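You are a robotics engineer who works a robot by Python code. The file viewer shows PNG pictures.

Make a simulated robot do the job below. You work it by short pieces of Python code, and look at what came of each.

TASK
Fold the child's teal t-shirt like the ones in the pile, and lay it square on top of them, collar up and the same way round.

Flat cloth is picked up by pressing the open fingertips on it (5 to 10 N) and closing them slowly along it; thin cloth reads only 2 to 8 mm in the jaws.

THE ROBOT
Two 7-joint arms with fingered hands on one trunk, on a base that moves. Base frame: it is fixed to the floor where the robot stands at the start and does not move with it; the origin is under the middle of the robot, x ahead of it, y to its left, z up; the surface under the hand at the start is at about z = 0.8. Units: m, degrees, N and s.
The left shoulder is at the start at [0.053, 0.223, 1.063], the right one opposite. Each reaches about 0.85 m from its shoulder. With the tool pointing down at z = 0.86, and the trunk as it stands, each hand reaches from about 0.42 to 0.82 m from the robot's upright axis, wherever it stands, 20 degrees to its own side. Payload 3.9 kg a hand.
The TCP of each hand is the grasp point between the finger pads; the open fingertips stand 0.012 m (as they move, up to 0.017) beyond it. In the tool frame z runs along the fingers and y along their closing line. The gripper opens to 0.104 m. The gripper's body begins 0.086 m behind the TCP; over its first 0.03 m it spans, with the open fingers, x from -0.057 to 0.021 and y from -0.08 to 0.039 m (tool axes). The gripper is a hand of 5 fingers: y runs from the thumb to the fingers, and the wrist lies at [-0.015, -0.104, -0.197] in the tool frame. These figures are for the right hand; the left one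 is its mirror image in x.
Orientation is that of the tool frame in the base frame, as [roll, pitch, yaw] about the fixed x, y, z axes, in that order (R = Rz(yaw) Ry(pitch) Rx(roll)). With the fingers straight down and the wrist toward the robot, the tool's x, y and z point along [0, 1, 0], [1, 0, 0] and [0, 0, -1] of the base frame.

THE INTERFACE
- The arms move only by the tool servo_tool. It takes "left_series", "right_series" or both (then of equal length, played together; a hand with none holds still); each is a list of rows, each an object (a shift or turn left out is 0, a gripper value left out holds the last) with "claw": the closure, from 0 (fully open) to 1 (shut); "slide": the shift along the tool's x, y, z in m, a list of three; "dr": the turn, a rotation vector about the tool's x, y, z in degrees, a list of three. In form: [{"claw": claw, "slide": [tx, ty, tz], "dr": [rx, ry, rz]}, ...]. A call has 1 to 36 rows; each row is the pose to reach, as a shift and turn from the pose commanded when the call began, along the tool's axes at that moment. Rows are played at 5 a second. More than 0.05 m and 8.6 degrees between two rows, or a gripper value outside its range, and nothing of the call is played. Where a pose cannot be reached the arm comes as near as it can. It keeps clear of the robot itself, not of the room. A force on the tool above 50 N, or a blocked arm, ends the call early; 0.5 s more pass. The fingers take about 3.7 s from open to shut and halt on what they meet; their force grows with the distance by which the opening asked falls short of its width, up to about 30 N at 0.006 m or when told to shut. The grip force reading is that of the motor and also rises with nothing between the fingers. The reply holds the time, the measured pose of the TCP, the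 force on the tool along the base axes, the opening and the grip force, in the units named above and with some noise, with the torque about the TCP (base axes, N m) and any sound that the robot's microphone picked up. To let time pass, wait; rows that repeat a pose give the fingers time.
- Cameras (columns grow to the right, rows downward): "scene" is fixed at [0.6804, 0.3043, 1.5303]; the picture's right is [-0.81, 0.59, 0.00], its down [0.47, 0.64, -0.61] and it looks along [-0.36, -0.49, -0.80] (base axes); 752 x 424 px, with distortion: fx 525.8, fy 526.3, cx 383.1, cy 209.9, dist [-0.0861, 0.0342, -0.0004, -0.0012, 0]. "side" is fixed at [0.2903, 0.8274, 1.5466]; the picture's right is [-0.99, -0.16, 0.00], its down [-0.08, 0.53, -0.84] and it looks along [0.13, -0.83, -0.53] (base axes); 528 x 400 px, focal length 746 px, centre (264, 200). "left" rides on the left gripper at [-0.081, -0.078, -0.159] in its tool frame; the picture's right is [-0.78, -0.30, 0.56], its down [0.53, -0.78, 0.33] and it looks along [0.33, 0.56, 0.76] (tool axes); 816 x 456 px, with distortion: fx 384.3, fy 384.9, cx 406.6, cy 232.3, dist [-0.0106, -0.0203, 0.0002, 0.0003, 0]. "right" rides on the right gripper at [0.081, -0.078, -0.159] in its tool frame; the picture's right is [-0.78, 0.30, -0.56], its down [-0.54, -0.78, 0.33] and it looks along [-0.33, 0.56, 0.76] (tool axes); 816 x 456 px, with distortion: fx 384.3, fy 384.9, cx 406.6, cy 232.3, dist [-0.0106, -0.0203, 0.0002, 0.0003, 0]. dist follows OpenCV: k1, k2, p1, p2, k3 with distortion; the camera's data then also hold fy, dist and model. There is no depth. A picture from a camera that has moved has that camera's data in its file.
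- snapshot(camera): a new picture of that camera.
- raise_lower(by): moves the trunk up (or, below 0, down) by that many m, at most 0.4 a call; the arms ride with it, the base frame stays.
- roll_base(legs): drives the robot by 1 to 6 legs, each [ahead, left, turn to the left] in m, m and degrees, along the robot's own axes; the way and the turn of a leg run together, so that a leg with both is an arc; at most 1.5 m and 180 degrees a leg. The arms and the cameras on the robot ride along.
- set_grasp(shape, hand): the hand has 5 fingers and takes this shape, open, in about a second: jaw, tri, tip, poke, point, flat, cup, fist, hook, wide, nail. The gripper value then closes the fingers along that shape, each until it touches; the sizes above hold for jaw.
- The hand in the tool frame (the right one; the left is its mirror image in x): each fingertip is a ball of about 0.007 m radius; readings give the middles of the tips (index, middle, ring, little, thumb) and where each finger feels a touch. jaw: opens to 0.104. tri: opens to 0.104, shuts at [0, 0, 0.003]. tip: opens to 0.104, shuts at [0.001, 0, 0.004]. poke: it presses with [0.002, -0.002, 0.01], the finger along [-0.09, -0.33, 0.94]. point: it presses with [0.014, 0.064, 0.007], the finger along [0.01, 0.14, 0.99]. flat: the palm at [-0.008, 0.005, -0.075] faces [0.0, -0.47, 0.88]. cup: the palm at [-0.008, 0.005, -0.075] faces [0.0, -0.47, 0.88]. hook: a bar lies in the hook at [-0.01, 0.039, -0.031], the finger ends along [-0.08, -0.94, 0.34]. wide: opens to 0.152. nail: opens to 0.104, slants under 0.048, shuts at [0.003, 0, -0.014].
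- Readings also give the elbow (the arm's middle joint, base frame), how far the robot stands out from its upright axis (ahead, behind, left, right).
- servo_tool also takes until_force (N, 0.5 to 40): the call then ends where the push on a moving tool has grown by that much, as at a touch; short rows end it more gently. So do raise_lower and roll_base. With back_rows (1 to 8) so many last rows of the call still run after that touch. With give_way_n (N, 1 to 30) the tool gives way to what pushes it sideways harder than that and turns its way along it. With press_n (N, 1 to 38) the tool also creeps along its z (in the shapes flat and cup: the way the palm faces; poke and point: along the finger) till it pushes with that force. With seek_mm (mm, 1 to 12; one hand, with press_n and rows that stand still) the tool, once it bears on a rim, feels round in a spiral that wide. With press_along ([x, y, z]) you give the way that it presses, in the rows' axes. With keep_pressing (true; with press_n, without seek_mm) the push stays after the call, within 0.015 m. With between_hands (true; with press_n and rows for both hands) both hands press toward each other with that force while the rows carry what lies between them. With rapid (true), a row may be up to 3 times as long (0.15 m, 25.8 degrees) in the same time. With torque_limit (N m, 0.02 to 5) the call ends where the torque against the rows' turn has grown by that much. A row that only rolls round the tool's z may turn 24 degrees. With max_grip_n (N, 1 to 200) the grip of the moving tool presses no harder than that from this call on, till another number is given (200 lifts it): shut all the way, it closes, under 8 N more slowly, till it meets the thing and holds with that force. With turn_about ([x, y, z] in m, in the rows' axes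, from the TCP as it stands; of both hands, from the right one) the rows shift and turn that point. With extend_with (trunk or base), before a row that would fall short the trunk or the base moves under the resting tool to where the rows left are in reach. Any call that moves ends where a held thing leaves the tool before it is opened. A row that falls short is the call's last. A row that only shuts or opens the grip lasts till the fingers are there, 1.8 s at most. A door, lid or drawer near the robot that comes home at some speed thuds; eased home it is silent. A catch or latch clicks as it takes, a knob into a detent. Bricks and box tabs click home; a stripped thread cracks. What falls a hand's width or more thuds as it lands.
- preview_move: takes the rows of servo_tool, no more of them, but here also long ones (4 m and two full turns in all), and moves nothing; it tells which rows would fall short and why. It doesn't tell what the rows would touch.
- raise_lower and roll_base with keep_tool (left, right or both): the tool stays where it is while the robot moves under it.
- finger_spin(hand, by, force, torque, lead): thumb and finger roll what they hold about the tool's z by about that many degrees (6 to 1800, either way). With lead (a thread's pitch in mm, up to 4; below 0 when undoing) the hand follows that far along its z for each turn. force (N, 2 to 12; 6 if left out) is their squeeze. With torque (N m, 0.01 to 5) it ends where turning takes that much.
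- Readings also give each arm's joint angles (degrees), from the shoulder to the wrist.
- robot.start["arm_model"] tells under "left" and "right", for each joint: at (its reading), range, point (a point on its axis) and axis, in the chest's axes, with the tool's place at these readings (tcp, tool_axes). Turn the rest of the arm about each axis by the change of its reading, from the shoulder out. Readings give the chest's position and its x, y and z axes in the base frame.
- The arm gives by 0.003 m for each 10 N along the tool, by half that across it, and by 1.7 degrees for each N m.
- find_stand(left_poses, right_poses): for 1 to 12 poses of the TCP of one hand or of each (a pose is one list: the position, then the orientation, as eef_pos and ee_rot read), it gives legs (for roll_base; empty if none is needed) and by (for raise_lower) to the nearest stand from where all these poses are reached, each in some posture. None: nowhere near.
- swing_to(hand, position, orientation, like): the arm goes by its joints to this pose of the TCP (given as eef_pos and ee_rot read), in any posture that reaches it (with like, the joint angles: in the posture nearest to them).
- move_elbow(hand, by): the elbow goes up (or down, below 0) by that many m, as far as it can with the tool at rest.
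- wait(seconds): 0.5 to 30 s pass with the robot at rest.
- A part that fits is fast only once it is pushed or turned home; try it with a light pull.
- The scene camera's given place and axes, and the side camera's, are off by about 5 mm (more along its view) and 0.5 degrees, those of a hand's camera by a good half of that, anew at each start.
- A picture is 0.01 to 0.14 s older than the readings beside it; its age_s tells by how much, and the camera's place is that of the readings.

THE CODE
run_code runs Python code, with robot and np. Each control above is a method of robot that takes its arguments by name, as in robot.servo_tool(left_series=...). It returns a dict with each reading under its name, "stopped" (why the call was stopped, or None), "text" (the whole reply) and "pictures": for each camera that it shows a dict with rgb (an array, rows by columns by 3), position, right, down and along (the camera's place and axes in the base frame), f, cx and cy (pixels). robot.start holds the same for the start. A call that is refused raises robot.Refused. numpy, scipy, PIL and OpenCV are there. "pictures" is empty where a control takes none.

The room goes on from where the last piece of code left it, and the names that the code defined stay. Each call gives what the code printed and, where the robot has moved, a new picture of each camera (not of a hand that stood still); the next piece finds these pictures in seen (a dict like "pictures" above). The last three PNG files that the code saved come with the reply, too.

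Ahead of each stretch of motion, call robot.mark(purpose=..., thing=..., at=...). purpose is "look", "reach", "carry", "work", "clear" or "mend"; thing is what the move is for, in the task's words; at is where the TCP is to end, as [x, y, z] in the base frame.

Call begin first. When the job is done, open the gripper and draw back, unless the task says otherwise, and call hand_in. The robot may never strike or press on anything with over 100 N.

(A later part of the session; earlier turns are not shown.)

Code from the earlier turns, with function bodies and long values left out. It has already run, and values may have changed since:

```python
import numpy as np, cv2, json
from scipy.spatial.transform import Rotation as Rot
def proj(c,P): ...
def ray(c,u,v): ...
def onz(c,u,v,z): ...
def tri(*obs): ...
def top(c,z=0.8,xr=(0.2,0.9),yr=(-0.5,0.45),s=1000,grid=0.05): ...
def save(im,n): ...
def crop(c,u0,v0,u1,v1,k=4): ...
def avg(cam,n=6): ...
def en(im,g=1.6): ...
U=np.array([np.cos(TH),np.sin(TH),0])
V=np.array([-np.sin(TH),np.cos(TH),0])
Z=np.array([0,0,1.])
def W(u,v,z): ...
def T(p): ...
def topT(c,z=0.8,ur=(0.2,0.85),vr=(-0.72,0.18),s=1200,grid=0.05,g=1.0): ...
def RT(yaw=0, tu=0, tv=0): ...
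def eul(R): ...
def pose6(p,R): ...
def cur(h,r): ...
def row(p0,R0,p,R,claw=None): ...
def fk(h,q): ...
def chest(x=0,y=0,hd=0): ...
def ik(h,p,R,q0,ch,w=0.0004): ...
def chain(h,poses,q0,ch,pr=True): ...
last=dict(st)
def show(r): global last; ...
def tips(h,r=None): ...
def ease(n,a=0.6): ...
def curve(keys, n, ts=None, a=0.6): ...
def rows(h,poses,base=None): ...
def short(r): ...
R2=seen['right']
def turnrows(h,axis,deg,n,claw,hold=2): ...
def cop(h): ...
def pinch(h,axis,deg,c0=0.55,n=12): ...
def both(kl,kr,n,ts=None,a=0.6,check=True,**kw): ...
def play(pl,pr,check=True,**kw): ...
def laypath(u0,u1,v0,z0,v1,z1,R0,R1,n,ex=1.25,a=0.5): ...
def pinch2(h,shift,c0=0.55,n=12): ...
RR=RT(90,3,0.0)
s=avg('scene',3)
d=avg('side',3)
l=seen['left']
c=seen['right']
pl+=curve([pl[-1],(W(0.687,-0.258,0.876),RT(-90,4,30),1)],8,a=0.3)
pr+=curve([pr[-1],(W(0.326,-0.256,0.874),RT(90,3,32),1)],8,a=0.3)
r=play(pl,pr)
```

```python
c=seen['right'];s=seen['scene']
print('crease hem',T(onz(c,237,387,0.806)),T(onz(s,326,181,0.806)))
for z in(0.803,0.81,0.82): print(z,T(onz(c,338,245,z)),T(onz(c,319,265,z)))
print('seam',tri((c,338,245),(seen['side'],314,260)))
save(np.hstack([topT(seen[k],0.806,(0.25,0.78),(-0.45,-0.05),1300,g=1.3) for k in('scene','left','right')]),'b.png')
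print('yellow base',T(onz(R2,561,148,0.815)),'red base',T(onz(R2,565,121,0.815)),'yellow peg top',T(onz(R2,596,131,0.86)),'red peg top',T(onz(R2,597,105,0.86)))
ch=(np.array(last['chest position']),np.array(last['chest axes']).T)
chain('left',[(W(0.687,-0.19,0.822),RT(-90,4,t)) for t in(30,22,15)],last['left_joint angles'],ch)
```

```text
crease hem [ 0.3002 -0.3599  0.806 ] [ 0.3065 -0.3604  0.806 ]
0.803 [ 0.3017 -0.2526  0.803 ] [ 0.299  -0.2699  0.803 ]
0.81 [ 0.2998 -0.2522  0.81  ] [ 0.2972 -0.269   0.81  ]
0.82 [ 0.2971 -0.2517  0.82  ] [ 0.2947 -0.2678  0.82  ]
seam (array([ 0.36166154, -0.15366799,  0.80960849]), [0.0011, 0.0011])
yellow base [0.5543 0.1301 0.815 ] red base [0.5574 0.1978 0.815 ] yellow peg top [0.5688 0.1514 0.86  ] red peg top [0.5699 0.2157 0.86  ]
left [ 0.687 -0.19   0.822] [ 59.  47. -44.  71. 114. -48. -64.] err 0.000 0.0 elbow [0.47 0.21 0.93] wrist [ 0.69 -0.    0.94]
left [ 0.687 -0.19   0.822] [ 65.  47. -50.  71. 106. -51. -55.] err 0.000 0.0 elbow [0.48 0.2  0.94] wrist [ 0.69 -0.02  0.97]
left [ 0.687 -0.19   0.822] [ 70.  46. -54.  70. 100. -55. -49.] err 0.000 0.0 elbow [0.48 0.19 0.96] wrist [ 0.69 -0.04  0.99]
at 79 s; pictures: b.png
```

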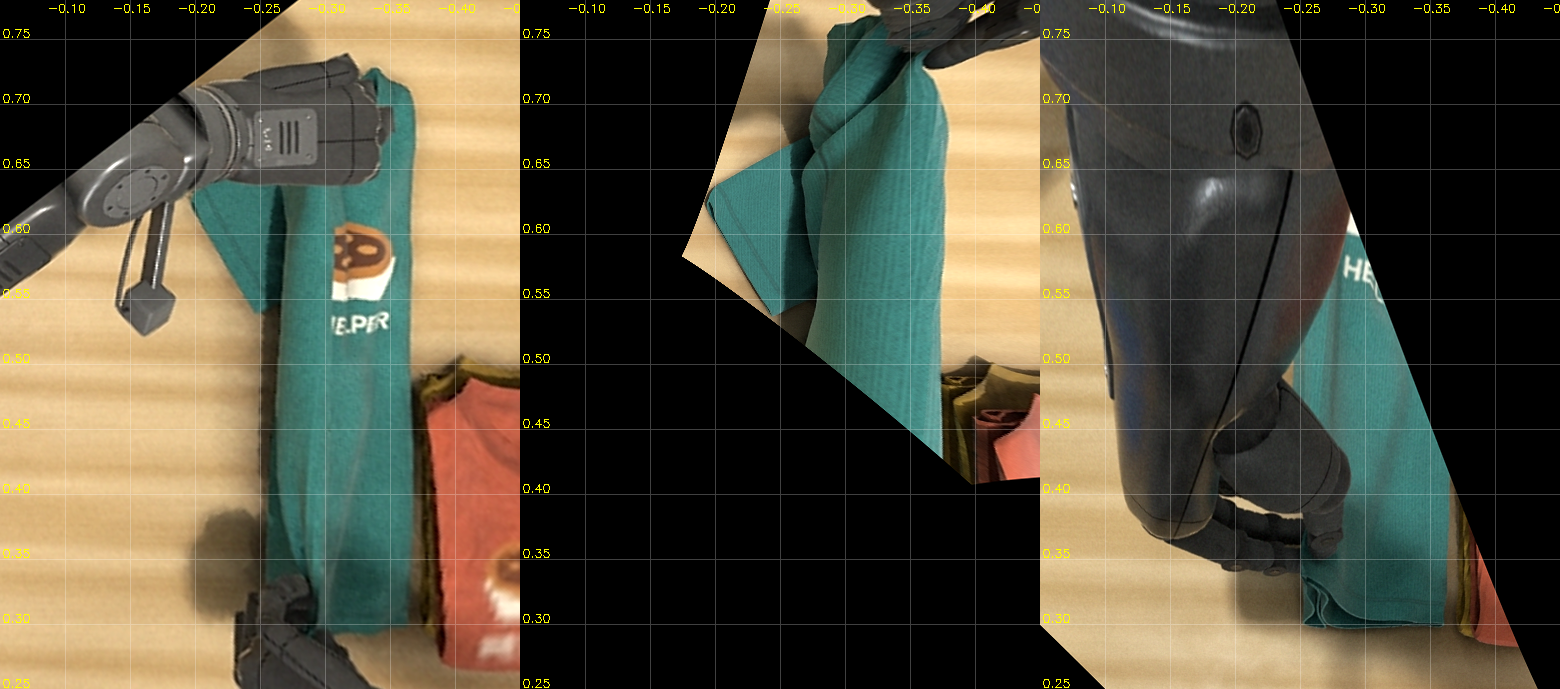

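```python
robot.mark(purpose='work',thing='teal t-shirt',at=[float(x) for x in W(0.326,-0.188,0.825)])
r=both([(W(0.687,-0.236,0.858),RT(-90,4,26),1),(W(0.687,-0.200,0.826),RT(-90,4,20),1)],
       [(W(0.326,-0.228,0.857),RT(90,3,34),1),(W(0.326,-0.188,0.826),RT(90,3,34),1)],10,ts=[0,4,10],a=0.4)
if r:
    c=avg('right',3);s=avg('scene',2);l=avg('left',2)
    save(en(crop(c,230,200,520,456,4),2.0),'a.png')
    save(np.hstack([topT(k,0.808,(0.25,0.78),(-0.45,-0.05),1300,g=1.3) for k in(s,l,c)]),'b.png')
```

```text
stopped: None t 82.1
left [ 0.6862 -0.2012  0.8256] rot [160.0, -3.9, 18.4] F [0.1, -0.2, 0.3] w 0.0 gf 11.6 q [68.2, 46.2, -51.9, 70.7, 103.6, -51.6, -51.6] elb [0.4796 0.1869 0.953 ]
right [ 0.3259 -0.1875  0.8261] rot [-146.2, 2.4, -161.3] F [0.3, -0.4, 0.0] w 0.0075 gf 12.2 q [89.0, 3.7, -83.5, 105.7, 81.2, -94.3, -25.8] elb [ 0.1885 -0.43    1.009 ]
at 82 s; pictures: scene, right, left, side, a.png, b.png
```

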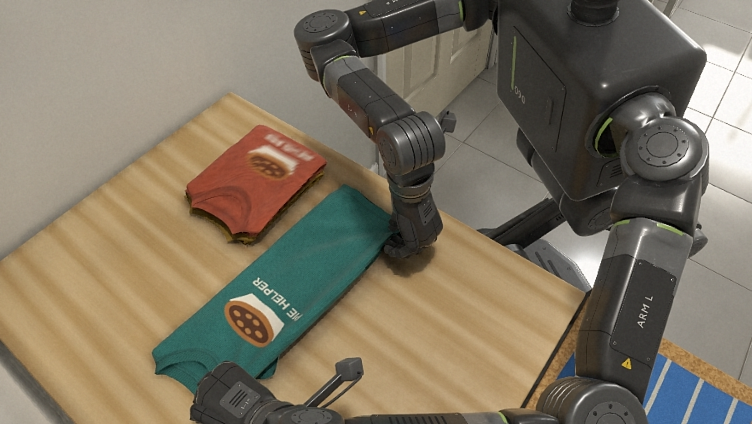

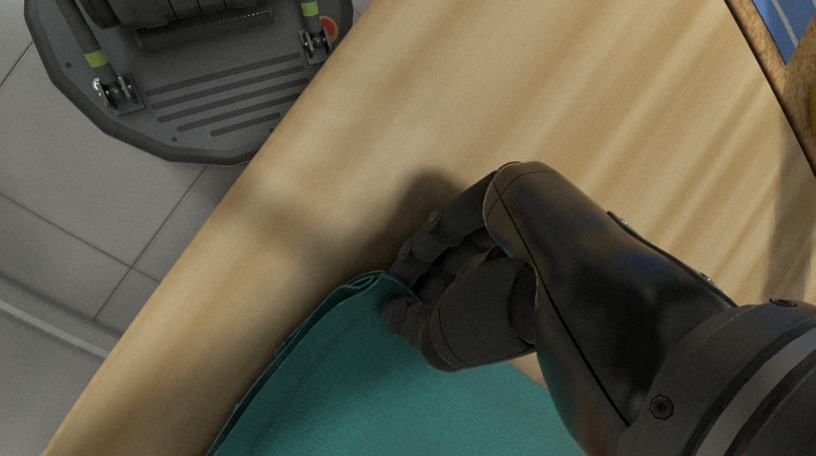

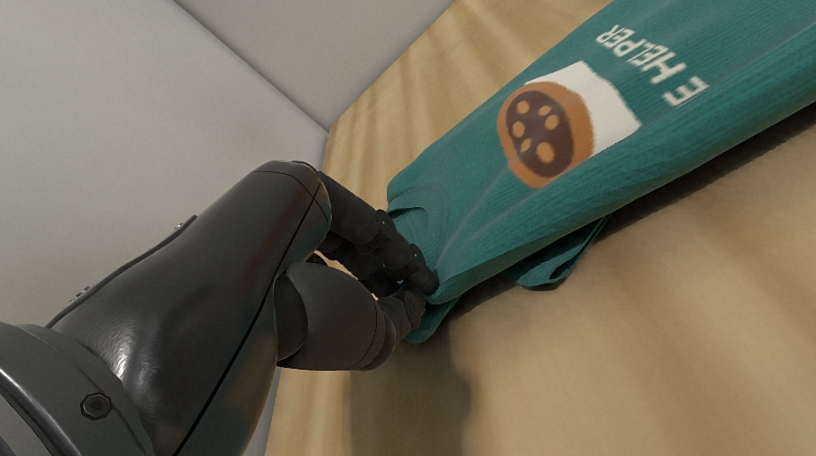

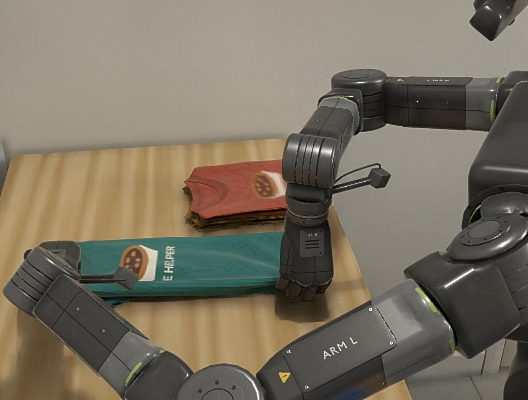

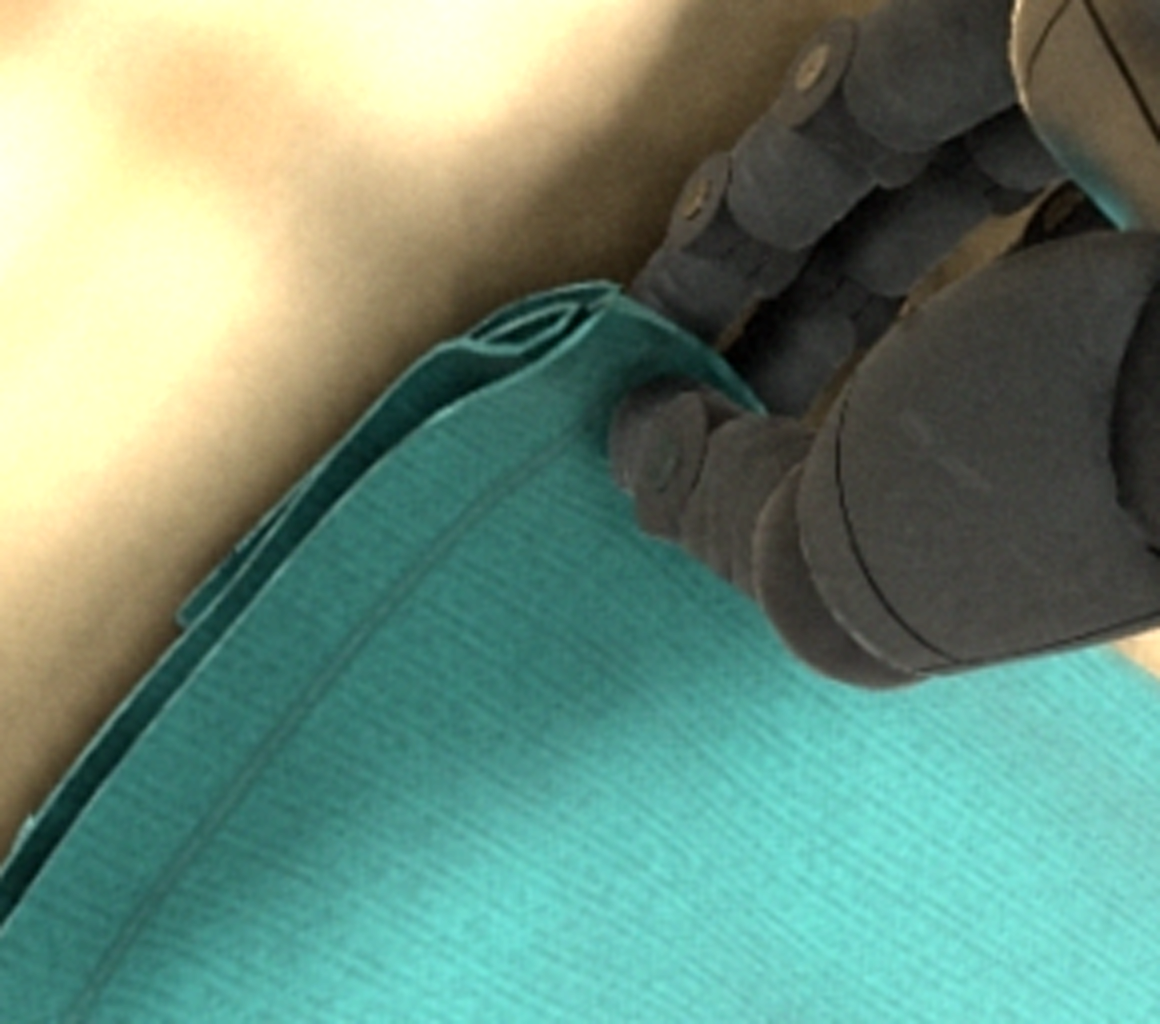

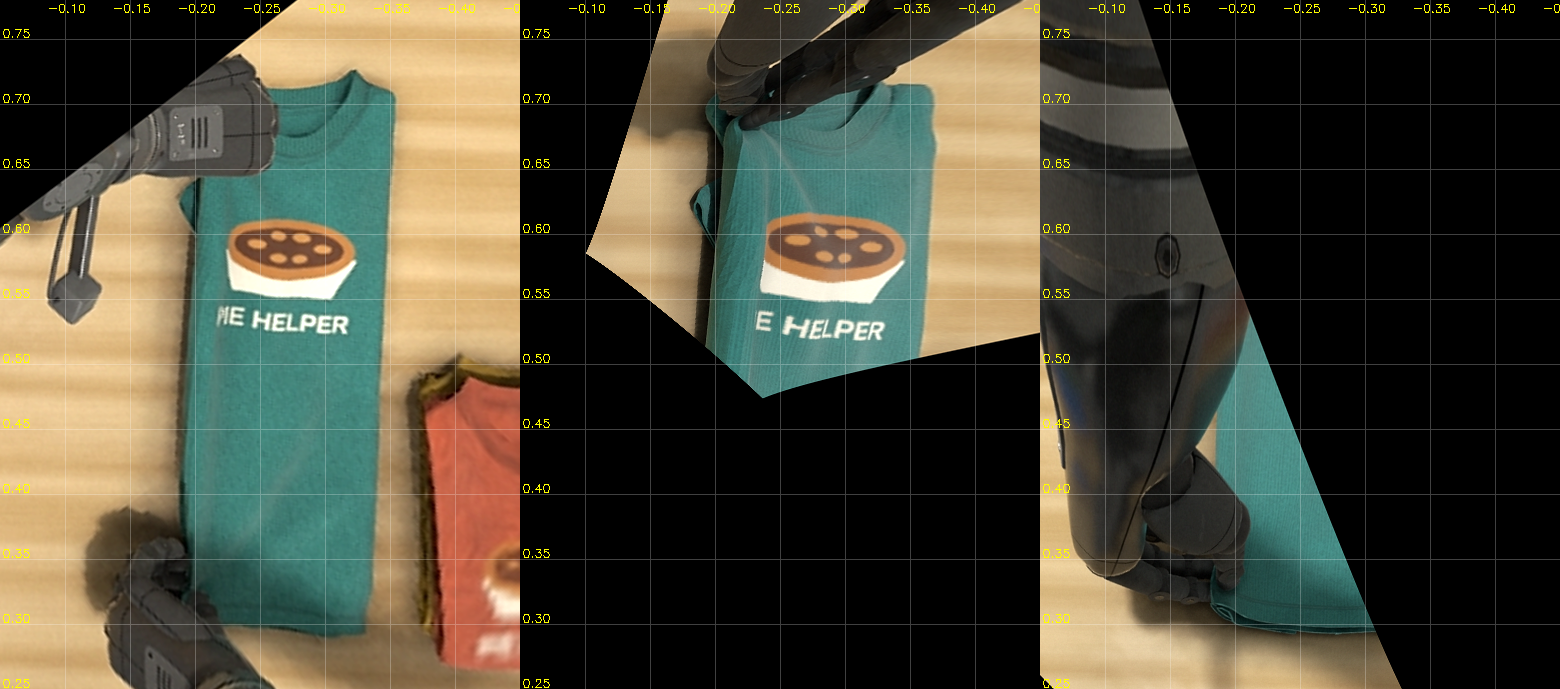

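```python
robot.mark(purpose='clear',thing='teal t-shirt',at=[float(x) for x in W(0.37,-0.21,0.90)])
pl=curve([(*cur('left',last),1),(W(0.687,-0.186,0.826),RT(-90,4,20),0.70),(W(0.687,-0.176,0.852),RT(-90,4,16),0.6),(W(0.65,-0.15,0.91),RT(-68,3,6),0.5)],18,ts=[0,7,11,18],a=0.2)
pr=curve([(*cur('right',last),1),(W(0.326,-0.176,0.829),RT(90,3,32),0.70),(W(0.326,-0.168,0.855),RT(90,3,24),0.6),(W(0.35,-0.24,0.91),RT(68,3,4),0.5)],18,ts=[0,7,11,18],a=0.2)
r=play(pl,pr)
if r:
    c=avg('right',2);s=avg('scene',3);l=avg('left',2);d=avg('side',2)
    save(np.hstack([topT(k,0.808,(0.25,0.78),(-0.42,-0.1),1300,g=1.3) for k in(s,l,c,d)]),'b.png')
```

```text
stopped: None t 86.3
left [ 0.6507 -0.1493  0.9096] rot [173.1, -0.3, 39.2] F [0.5, -0.1, 0.2] w 0.0501 gf 0.1 q [81.4, 57.6, -60.1, 93.6, 81.6, -61.6, -0.7] elb [0.4822 0.2364 1.016 ]
right [ 0.3504 -0.2409  0.9102] rot [-177.3, 4.2, 175.5] F [-0.4, 0.1, -0.1] w 0.051 gf 0.0 q [83.0, 23.5, -61.8, 108.2, 92.2, -81.7, -23.7] elb [ 0.1029 -0.5083  0.989 ]
at 86 s; pictures: scene, right, left, side, b.png
```

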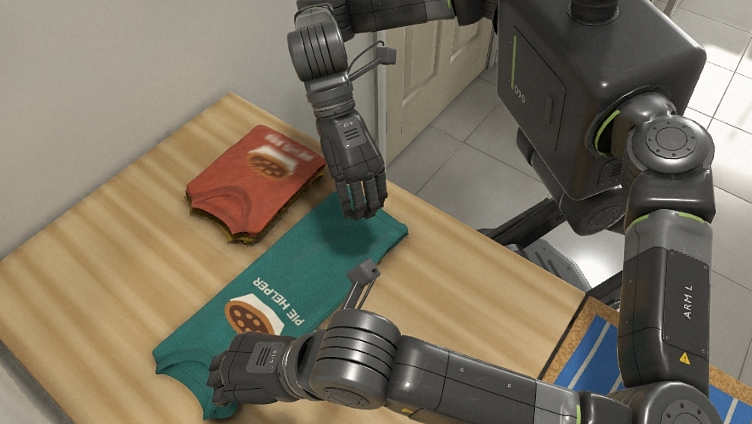

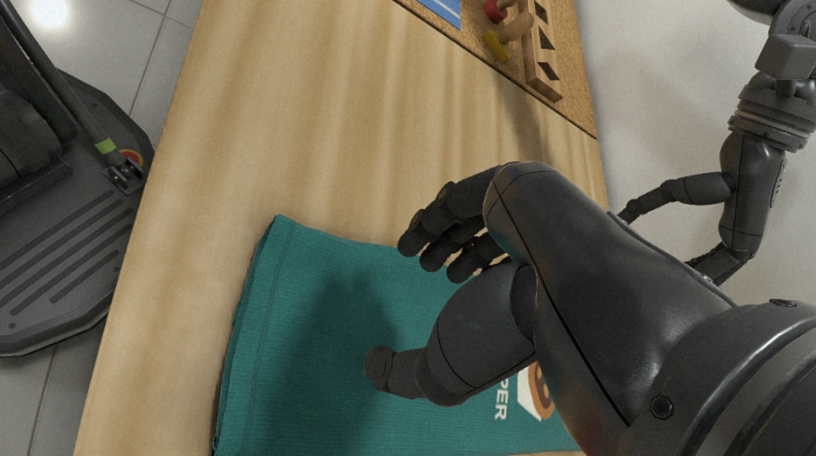

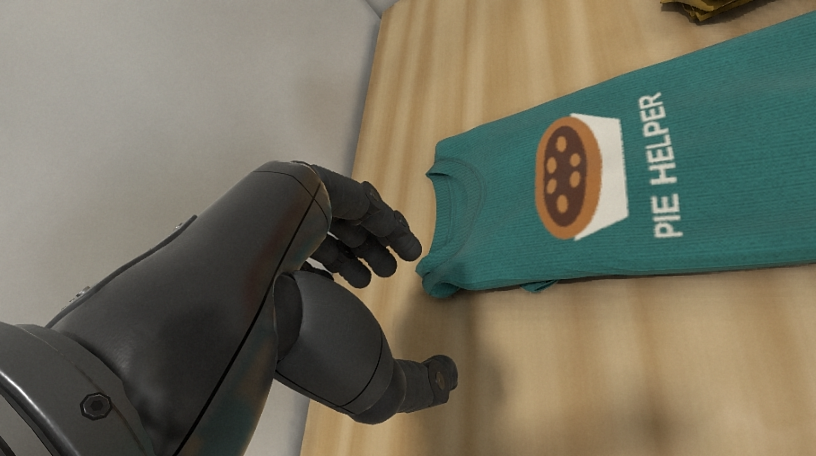

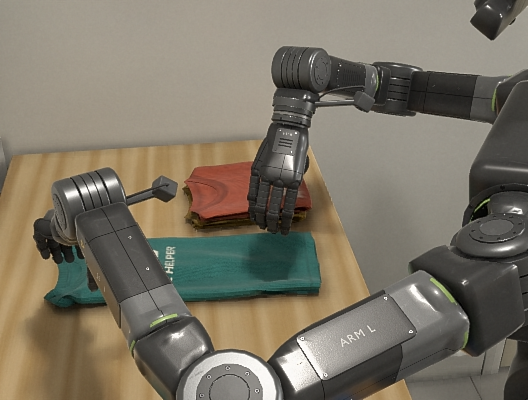

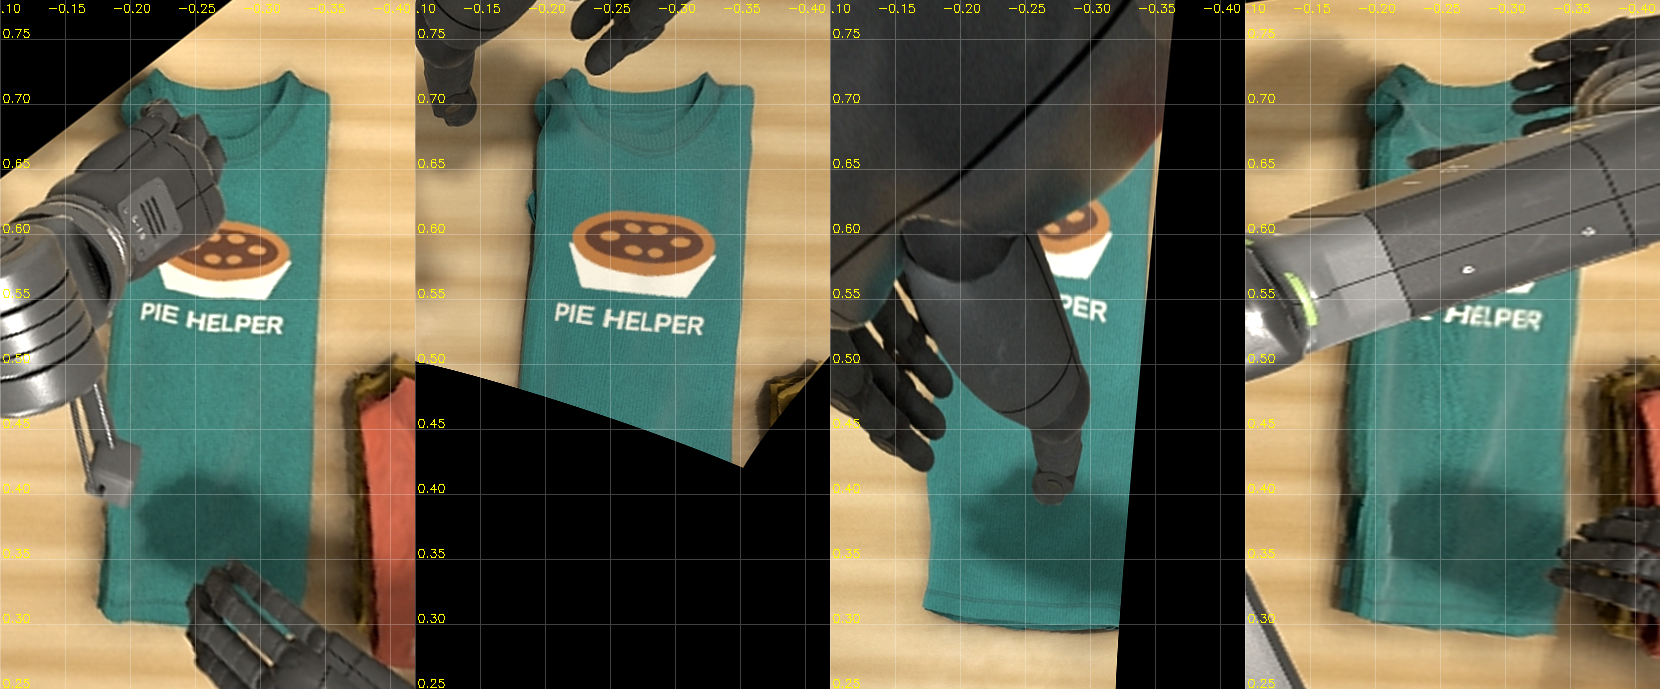

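```python
save(en(crop(l,400,100,816,320,4),1.6),'a.png');save(en(crop(d,30,215,340,325,5),1.7),'b.png');save(en(crop(s,135,300,300,424,7),1.7),'c.png')
for n,o in dict(tipL=[(l,416,270),(s,203,418),(d,44,298)],tipR=[(l,426,174),(s,155,373)],shR=[(l,437,143),(s,152,351)],P=[(l,657,237),(s,297,324)],R=[(l,638,100),(s,257,277)],hemL=[(c,277,214),(s,409,230),(d,320,288)]).items():
    p,e=tri(*o);print(n,T(p),e)
```

```text
tipL [ 0.7283 -0.2211  0.8063] [0.0003, 0.0019, 0.0022]
tipR [ 0.7257 -0.325   0.8051] [0.0006, 0.0006]
shR [ 0.7072 -0.3487  0.8157] [0.0009, 0.0009]
P [ 0.5462 -0.2117  0.806 ] [0.0014, 0.0014]
R [ 0.5346 -0.3011  0.8319] [0.0033, 0.0033]
hemL [ 0.3099 -0.1744  0.8153] [0.0008, 0.0008, 0.0016]
at 86 s; pictures: a.png, b.png, c.png
```

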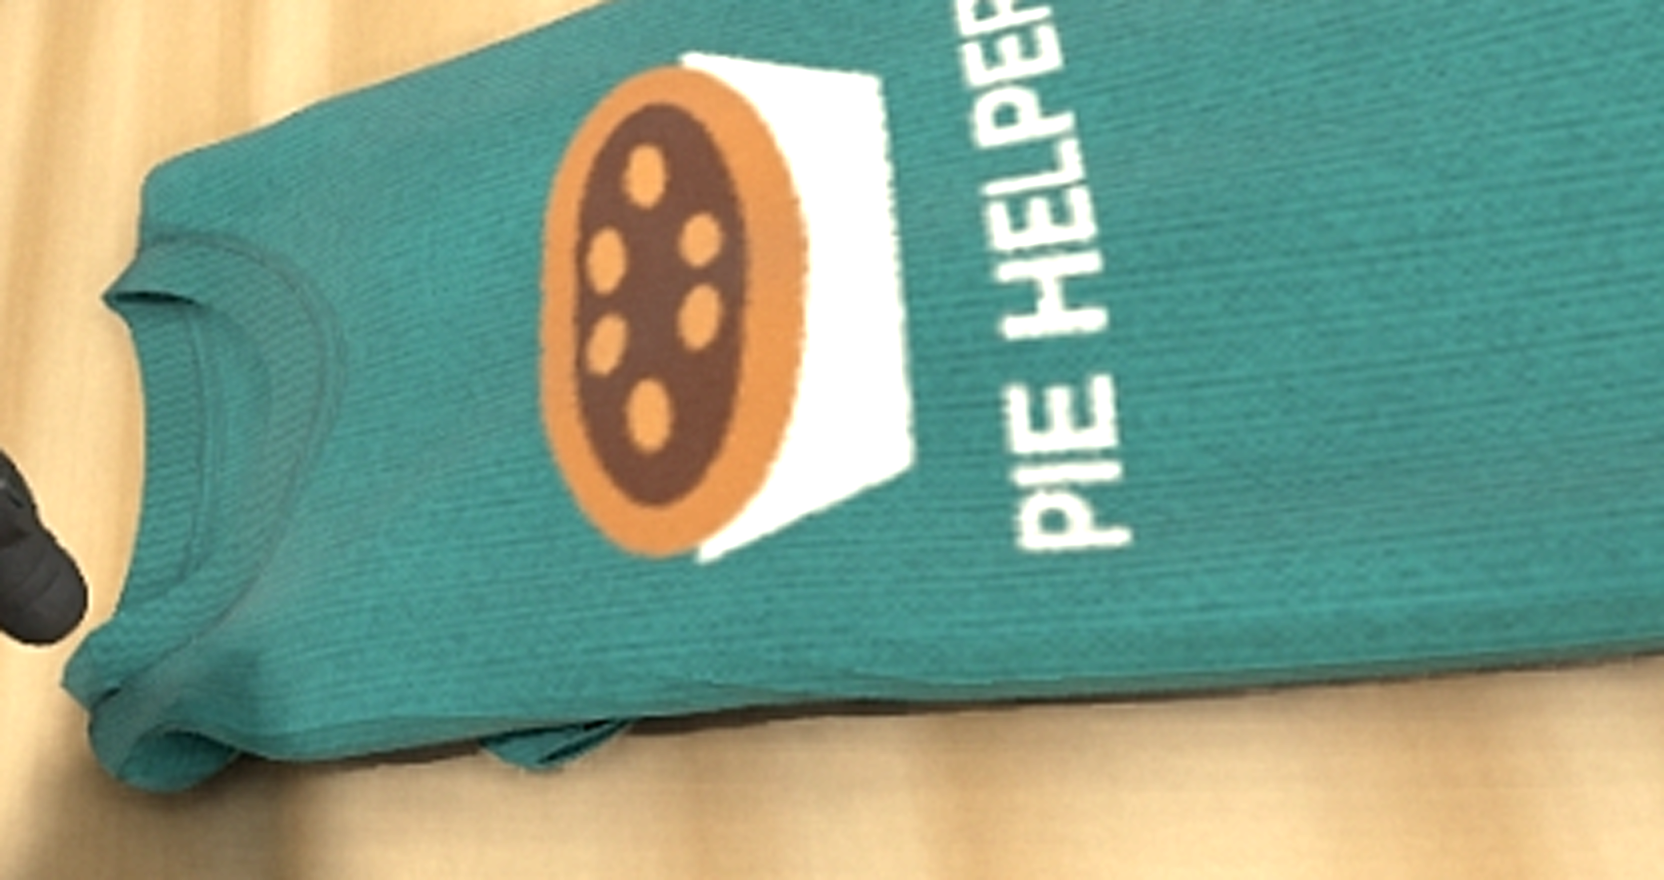

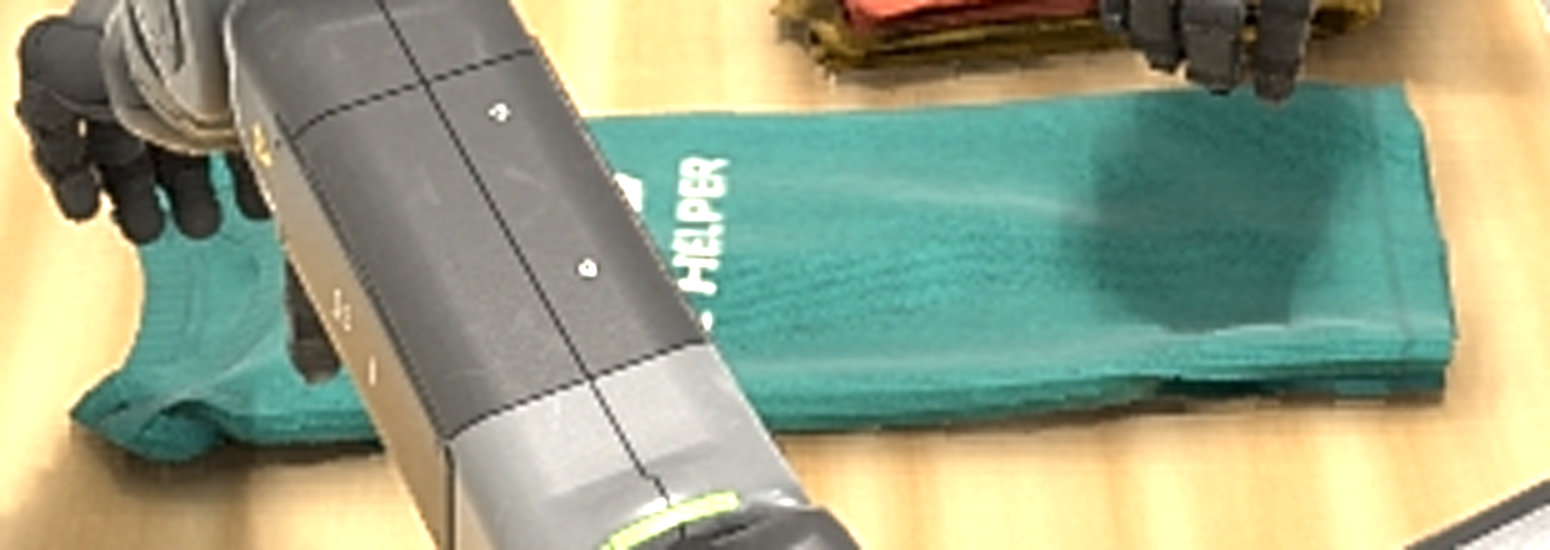

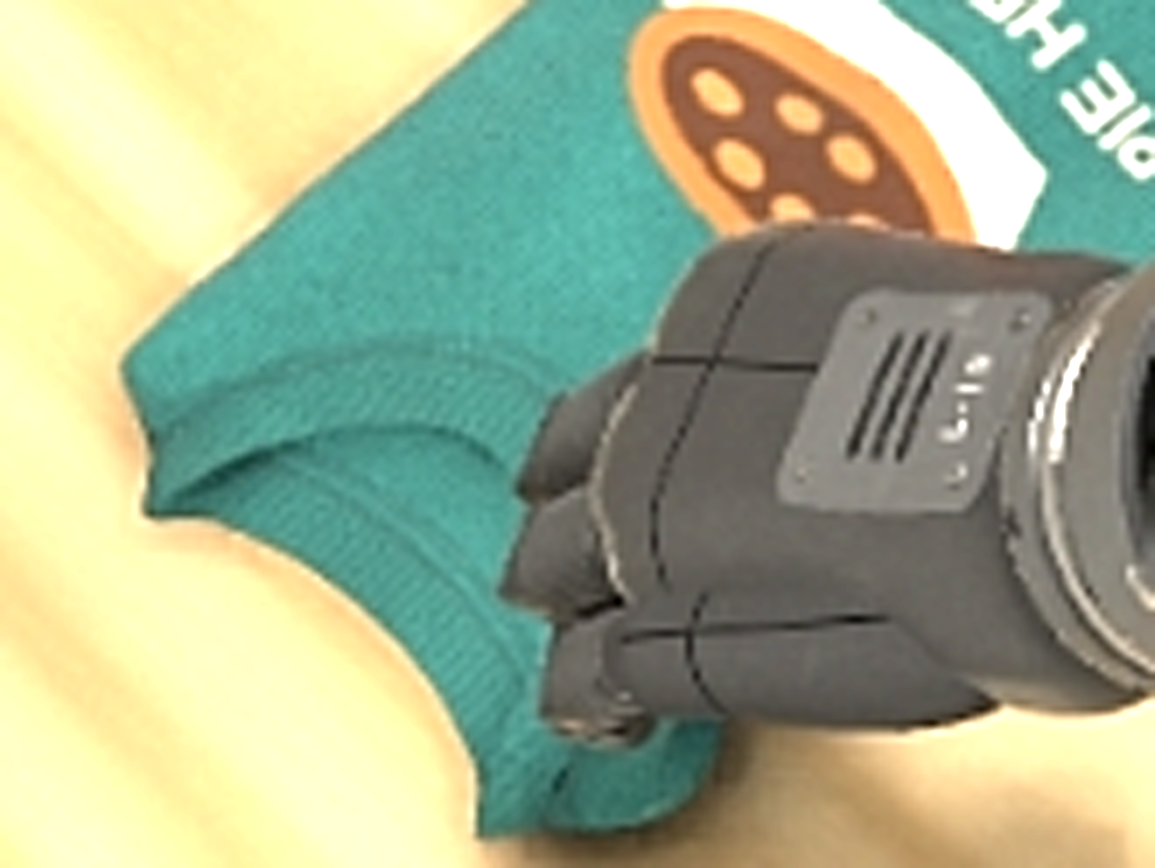

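```python
def RH(h,yaw,roll,tu=0,hd=0):
    s_=1 if h=='right' else -1
    R0=np.stack([V,U,-Z],1)
    Rl=Rot.from_rotvec([0,0,0]).as_matrix()
    R=Rot.from_rotvec(Z*np.radians(s_*yaw)).as_matrix()@R0
    R=Rot.from_rotvec(R[:,1]*np.radians(s_*roll)).as_matrix()@R      # wrist leans outward, about the closing line
    return Rot.from_rotvec(Z*np.radians(hd)).as_matrix()@Rot.from_rotvec(-V*np.radians(tu)).as_matrix()@R
def campos(h,p,R): return p+R@np.array([0.081 if h=='right' else -0.081,-0.078,-0.159])
YW,RO=18,10
print(T(campos('left',W(0.5,-0.203,0.82),RH('left',YW,RO))),T(campos('right',W(0.5,-0.321,0.82),RH('right',YW,RO))))
seq=[(0.503,-0.262,0.82,0),(0.503,-0.262,1.04,8),(0.54,-0.457,1.04,15),(0.42,-0.457,0.95,20),(0.315,-0.457,0.855,28),(0.25,-0.457,0.88,28)]
def chestT(u,v,hd,dz=0):
    p=W(u,v,0);c=chest(p[0],p[1],hd);return c[0]+[0,0,dz],c[1]
for b in[(0.008,-0.033,-17.7),(-0.03,-0.10,-30)]:
    print(b);ch=chestT(*b)
    chain('left',[(W(u,v+0.059,z),RH('left',YW,RO,t)) for u,v,z,t in seq],last['left_joint angles'],ch)
    chain('right',[(W(u,v-0.059,z),RH('right',YW,RO,t)) for u,v,z,t in seq],last['right_joint angles'],ch)
pv=robot.preview_move(left_series=rows('left',[(W(u,v+0.059,z),RH('left',YW,RO,t),0.3) for u,v,z,t in seq]),right_series=rows('right',[(W(u,v-0.059,z),RH('right',YW,RO,t),0.3) for u,v,z,t in seq]));print(short(pv))
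```

```text
[ 0.4097 -0.2285  0.9906] [ 0.4097 -0.2955  0.9906]
(0.008, -0.033, -17.7)
left [ 0.503 -0.203  0.82 ] [ 65.  41. -60. 121.  35. -94.  83.] err 0.000 0.0 elbow [0.48 0.16 0.93] wrist [ 0.42 -0.12  1.01]
left [ 0.503 -0.203  1.04 ] [  97.   36.  -57.  118.   56. -112.   81.] err 0.000 0.0 elbow [0.51 0.11 1.07] wrist [ 0.39 -0.12  1.22]
left [ 0.54  -0.398  1.04 ] [103.   8. -71.  78.  39. -96.  75.] err 0.000 0.0 elbow [ 0.46 -0.04  1.1 ] wrist [ 0.41 -0.32  1.2 ]
left [ 0.42  -0.398  0.95 ] [  95.    2.  -80.   96.   30. -109.   94.] err 0.000 0.0 elbow [ 0.44 -0.07  1.05] wrist [ 0.28 -0.32  1.1 ]
left [ 0.315 -0.398  0.855] [ 100.  -14. -105.   97.   37. -112.  122.] err 0.000 0.0 elbow [ 0.38 -0.14  1.07] wrist [ 0.15 -0.32  0.98]
left [ 0.25  -0.398  0.88 ] [ 108.  -20. -103.  100.   48. -112.  129.] err 0.008 3.5 elbow [ 0.35 -0.16  1.11] wrist [ 0.1  -0.31  1.02]
right [ 0.503 -0.321  0.82 ] [ 77.  16. -65.  77.  73. -65.   3.] err 0.000 0.0 elbow [ 0.13 -0.48  0.95] wrist [ 0.42 -0.4   1.01]
right [ 0.503 -0.321  1.04 ] [ 96.  15. -56.  78.  81. -77.   8.] err 0.000 0.0 elbow [ 0.15 -0.49  1.06] wrist [ 0.39 -0.4   1.22]
right [ 0.54  -0.516  1.04 ] [101.  14. -48.  35.  89. -76. -34.] err 0.000 0.0 elbow [ 0.15 -0.48  1.09] wrist [ 0.41 -0.59  1.2 ]
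right [ 0.42  -0.516  0.95 ] [ 74.  41. -43.  84.  91. -66. -23.] err 0.000 0.0 elbow [ 0.   -0.55  0.97] wrist [ 0.28 -0.59  1.1 ]
right [ 0.315 -0.516  0.855] [ 43.  60. -31. 103. 103. -47. -38.] err 0.000 0.0 elbow [-0.14 -0.54  0.93] wrist [ 0.15 -0.59  0.98]
right [ 0.25  -0.516  0.88 ] [ 31.  74. -22. 112. 116. -43. -44.] err 0.000 0.0 elbow [-0.21 -0.53  0.98] wrist [ 0.09 -0.59  1.01]
(-0.03, -0.1, -30)
left [ 0.503 -0.203  0.82 ] [ 63.  79. -63. 133.  43. -76.  90.] err 0.000 0.0 elbow [0.45 0.18 1.02] wrist [ 0.42 -0.12  1.01]
left [ 0.503 -0.203  1.04 ] [  94.   69.  -49.  130.   67. -107.   77.] err 0.000 0.0 elbow [0.48 0.12 1.07] wrist [ 0.39 -0.12  1.22]
left [ 0.54  -0.398  1.04 ] [ 100.   38.  -66.  101.   43. -103.   76.] err 0.000 0.0 elbow [ 0.49 -0.06  1.08] wrist [ 0.41 -0.32  1.2 ]
left [ 0.42  -0.398  0.95 ] [ 101.   31.  -85.  120.   40. -112.  104.] err 0.000 0.0 elbow [ 0.48 -0.1   1.08] wrist [ 0.28 -0.32  1.1 ]
left [ 0.315 -0.398  0.855] [ 113.    4. -118.  122.   51. -112.  144.] err 0.000 0.0 elbow [ 0.39 -0.22  1.14] wrist [ 0.15 -0.32  0.98]
left [ 0.25  -0.398  0.88 ] [ 121.   -8. -114.  121.   66. -112.  152.] err 0.000 0.0 elbow [ 0.33 -0.25  1.18] wrist [ 0.09 -0.32  1.01]
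right [ 0.503 -0.321  0.82 ] [ 83. -14. -71.  50.  76. -61.  -5.] err 0.000 0.0 elbow [ 0.12 -0.45  0.98] wrist [ 0.42 -0.4   1.01]
right [ 0.503 -0.321  1.04 ] [102. -13. -60.  53.  82. -71.   1.] err 0.000 0.0 elbow [ 0.12 -0.46  1.09] wrist [ 0.39 -0.4   1.22]
right [ 0.54  -0.516  1.04 ] [109. -16. -50.   8.  92. -66. -45.] err 0.012 3.7 elbow [ 0.13 -0.44  1.13] wrist [ 0.39 -0.58  1.2 ]
right [ 0.42  -0.516  0.95 ] [ 82.  17. -53.  73.  86. -63. -20.] err 0.000 0.0 elbow [-0.   -0.57  0.98] wrist [ 0.28 -0.59  1.1 ]
right [ 0.315 -0.516  0.855] [ 60.  36. -49.  99.  86. -49. -26.] err 0.000 0.0 elbow [-0.14 -0.58  0.9 ] wrist [ 0.15 -0.59  0.98]
right [ 0.25  -0.516  0.88 ] [ 56.  47. -44. 111.  91. -50. -24.] err 0.000 0.0 elbow [-0.2  -0.58  0.92] wrist [ 0.09 -0.59  1.01]
["left hand would fall short: row 6 (row 6: the arm would meet the robot's body; short by 0.004 m and 0.0 degrees; the last pose is in reach with the trunk moved by 0.1 m; with extend_with the robot looks for a place from which the rows are in reach)"]
at 86 s; pictures: scene, side
```

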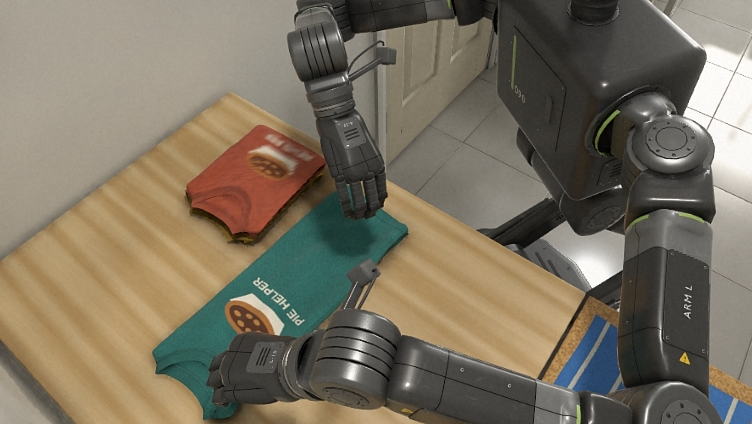

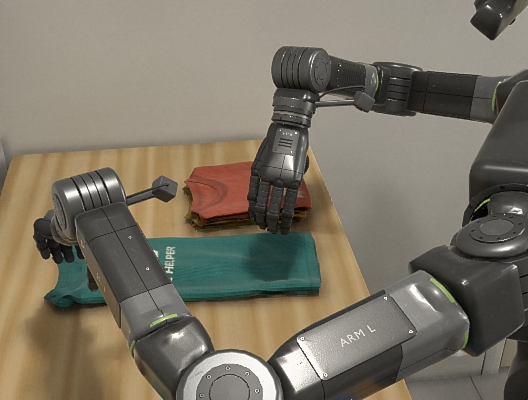

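```python
YW,RO=18,11
def pair(u,v,z,tu=0,hd=0,half=0.055,claw=1):
    a=np.radians(hd); d=V*np.cos(a)-U*np.sin(a); c=W(u,v,z)
    return (c+half*d,RH('left',YW,RO,tu,hd),claw),(c-half*d,RH('right',YW,RO,tu,hd),claw)
A=pair(0.503,-0.262,0.828,2,-2.8,claw=0.35); B=pair(0.503,-0.262,0.862,2,-2.8,half=0.06,claw=0.35)
robot.mark(purpose='reach',thing='teal t-shirt',at=[float(x) for x in A[1][0]])
pl=curve([(*cur('left',last),0.5),(B[0][0]+0.015*U,B[0][1],0.35),A[0]],15,ts=[0,10.5,15],a=0.4)
pr=curve([(*cur('right',last),0.5),(B[1][0]-0.015*U,B[1][1],0.35),A[1]],15,ts=[0,10.5,15],a=0.4)
r=play(pl,pr)
if r:
    r=robot.servo_tool(left_series=[{'claw':0.35}]*6,right_series=[{'claw':0.35}]*6,press_n=7); show(r)
    print(cop('left'),cop('right')); print(tips('left'));print(tips('right'))
```

```text
stopped: None t 89.7
left [ 0.505  -0.2076  0.8289] rot [178.2, 10.3, 85.6] F [0.5, -0.1, 0.2] w 0.0687 gf 0.0 q [74.2, 44.5, -70.0, 121.4, 38.1, -87.9, 86.6] elb [0.488  0.1698 0.967 ]
right [ 0.4996 -0.3169  0.8284] rot [178.1, -10.3, 122.4] F [-0.3, -0.4, 0.0] w 0.0681 gf 0.0 q [76.9, 17.7, -64.5, 81.2, 70.9, -64.1, 8.6] elb [ 0.1203 -0.4822  0.953 ]
stopped: None t 91.4
left [ 0.505  -0.2094  0.8159] rot [177.9, 10.3, 85.6] F [0.7, 0.8, 5.2] w 0.0687 gf 0.2 q [72.6, 44.1, -70.8, 120.6, 35.8, -86.6, 86.9] elb [0.4857 0.1694 0.96  ]
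right [ 0.5001 -0.314   0.8157] rot [177.8, -10.1, 122.5] F [0.3, -1.4, 7.1] w 0.0681 gf 0.1 q [75.6, 17.4, -64.9, 80.7, 69.8, -62.7, 8.2] elb [ 0.1202 -0.4791  0.946 ]
[ 0.0017  0.0081 -0.0012] [-0.0025 -0.0091 -0.0019]
[[ 0.5408 -0.2305  0.8145]
 [ 0.5467 -0.2142  0.8115]
 [ 0.5535 -0.1996  0.8118]
 [ 0.5598 -0.1837  0.8209]
 [ 0.4657 -0.1944  0.8116]]
[[ 0.5384 -0.2962  0.8138]
 [ 0.5421 -0.313   0.8115]
 [ 0.5465 -0.3288  0.8131]
 [ 0.5512 -0.3451  0.8216]
 [ 0.4599 -0.3253  0.8115]]
at 91 s; pictures: scene, right, left, side
```

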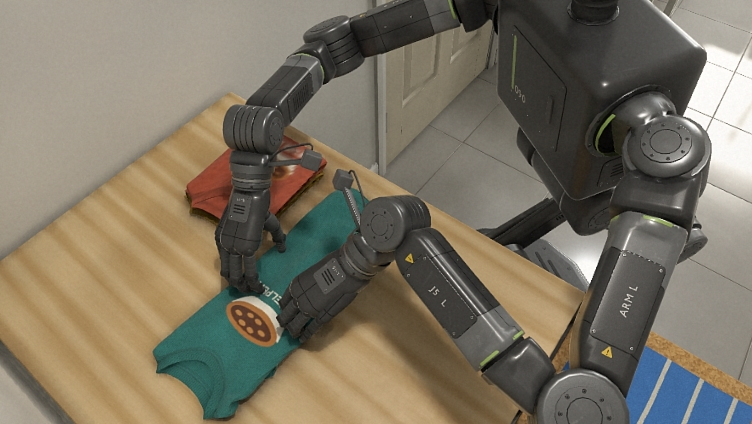

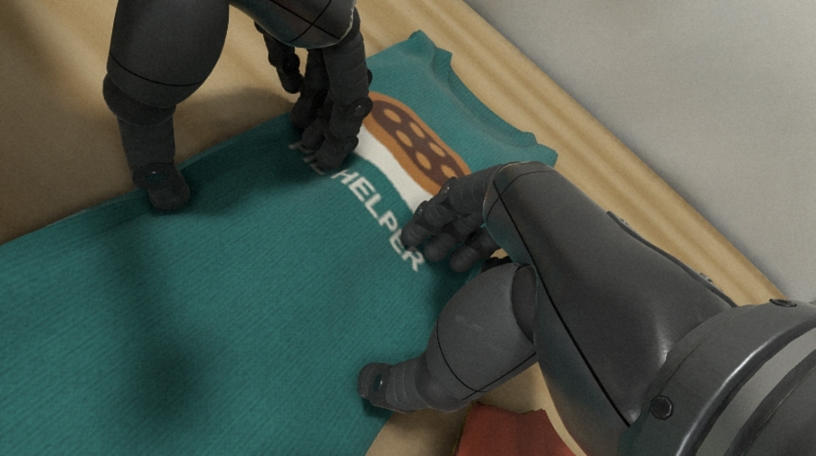

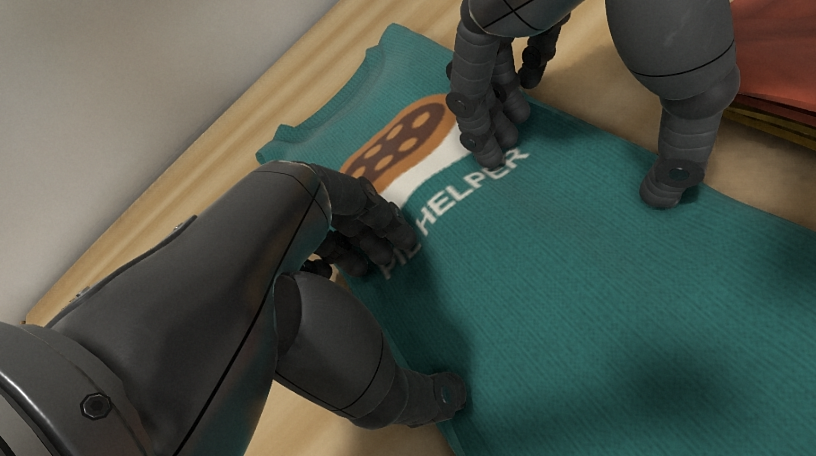

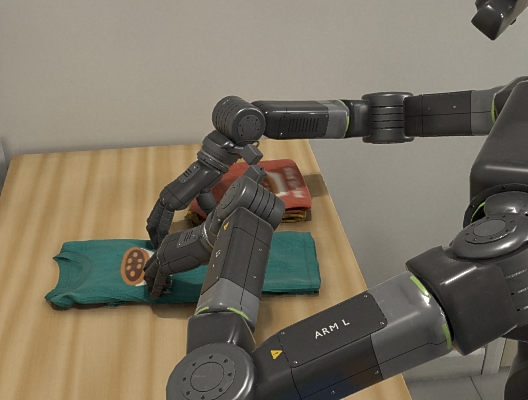

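```python
robot.mark(purpose='work',thing='teal t-shirt',at=[float(x) for x in W(0.503,-0.317,0.815)])
cl=[{'claw':0.35}]+[{'claw':float(c)} for c in np.linspace(0.35,1,18)[1:]]+[{'claw':1.0}]
r=robot.servo_tool(left_series=cl,right_series=cl,press_n=7,max_grip_n=14); show(r)
print(r['left_fingertips'],r['right_fingertips'])
save(en(crop(avg('side',3),30,205,340,325,5),1.7),'b.png')
```

```text
stopped: None t 97.5
left [ 0.5054 -0.2111  0.8147] rot [177.7, 10.3, 85.4] F [2.7, -1.2, 7.7] w 0.0141 gf 13.9 q [72.4, 43.9, -70.9, 120.4, 35.4, -86.4, 86.8] elb [0.4855 0.1684 0.958 ]
right [ 0.5011 -0.3119  0.8153] rot [177.4, -10.0, 122.8] F [1.1, 2.1, 8.1] w 0.0144 gf 14.1 q [75.4, 17.3, -64.9, 80.9, 69.6, -62.2, 8.1] elb [ 0.1202 -0.4791  0.945 ]
[[-0.0059, 0.0129, 0.0024], [0.0102, 0.0127, 0.0026], [0.0278, 0.0104, 0.001], [0.0423, 0.013, -0.0116], [-0.0026, -0.006, 0.0006]] [[0.0065, 0.0132, 0.0033], [-0.0111, 0.0136, 0.0031], [-0.028, 0.0106, -0.0003], [-0.0428, 0.0123, -0.0117], [0.0022, -0.0058, 0.0001]]
at 98 s; pictures: scene, right, left, side, b.png
```

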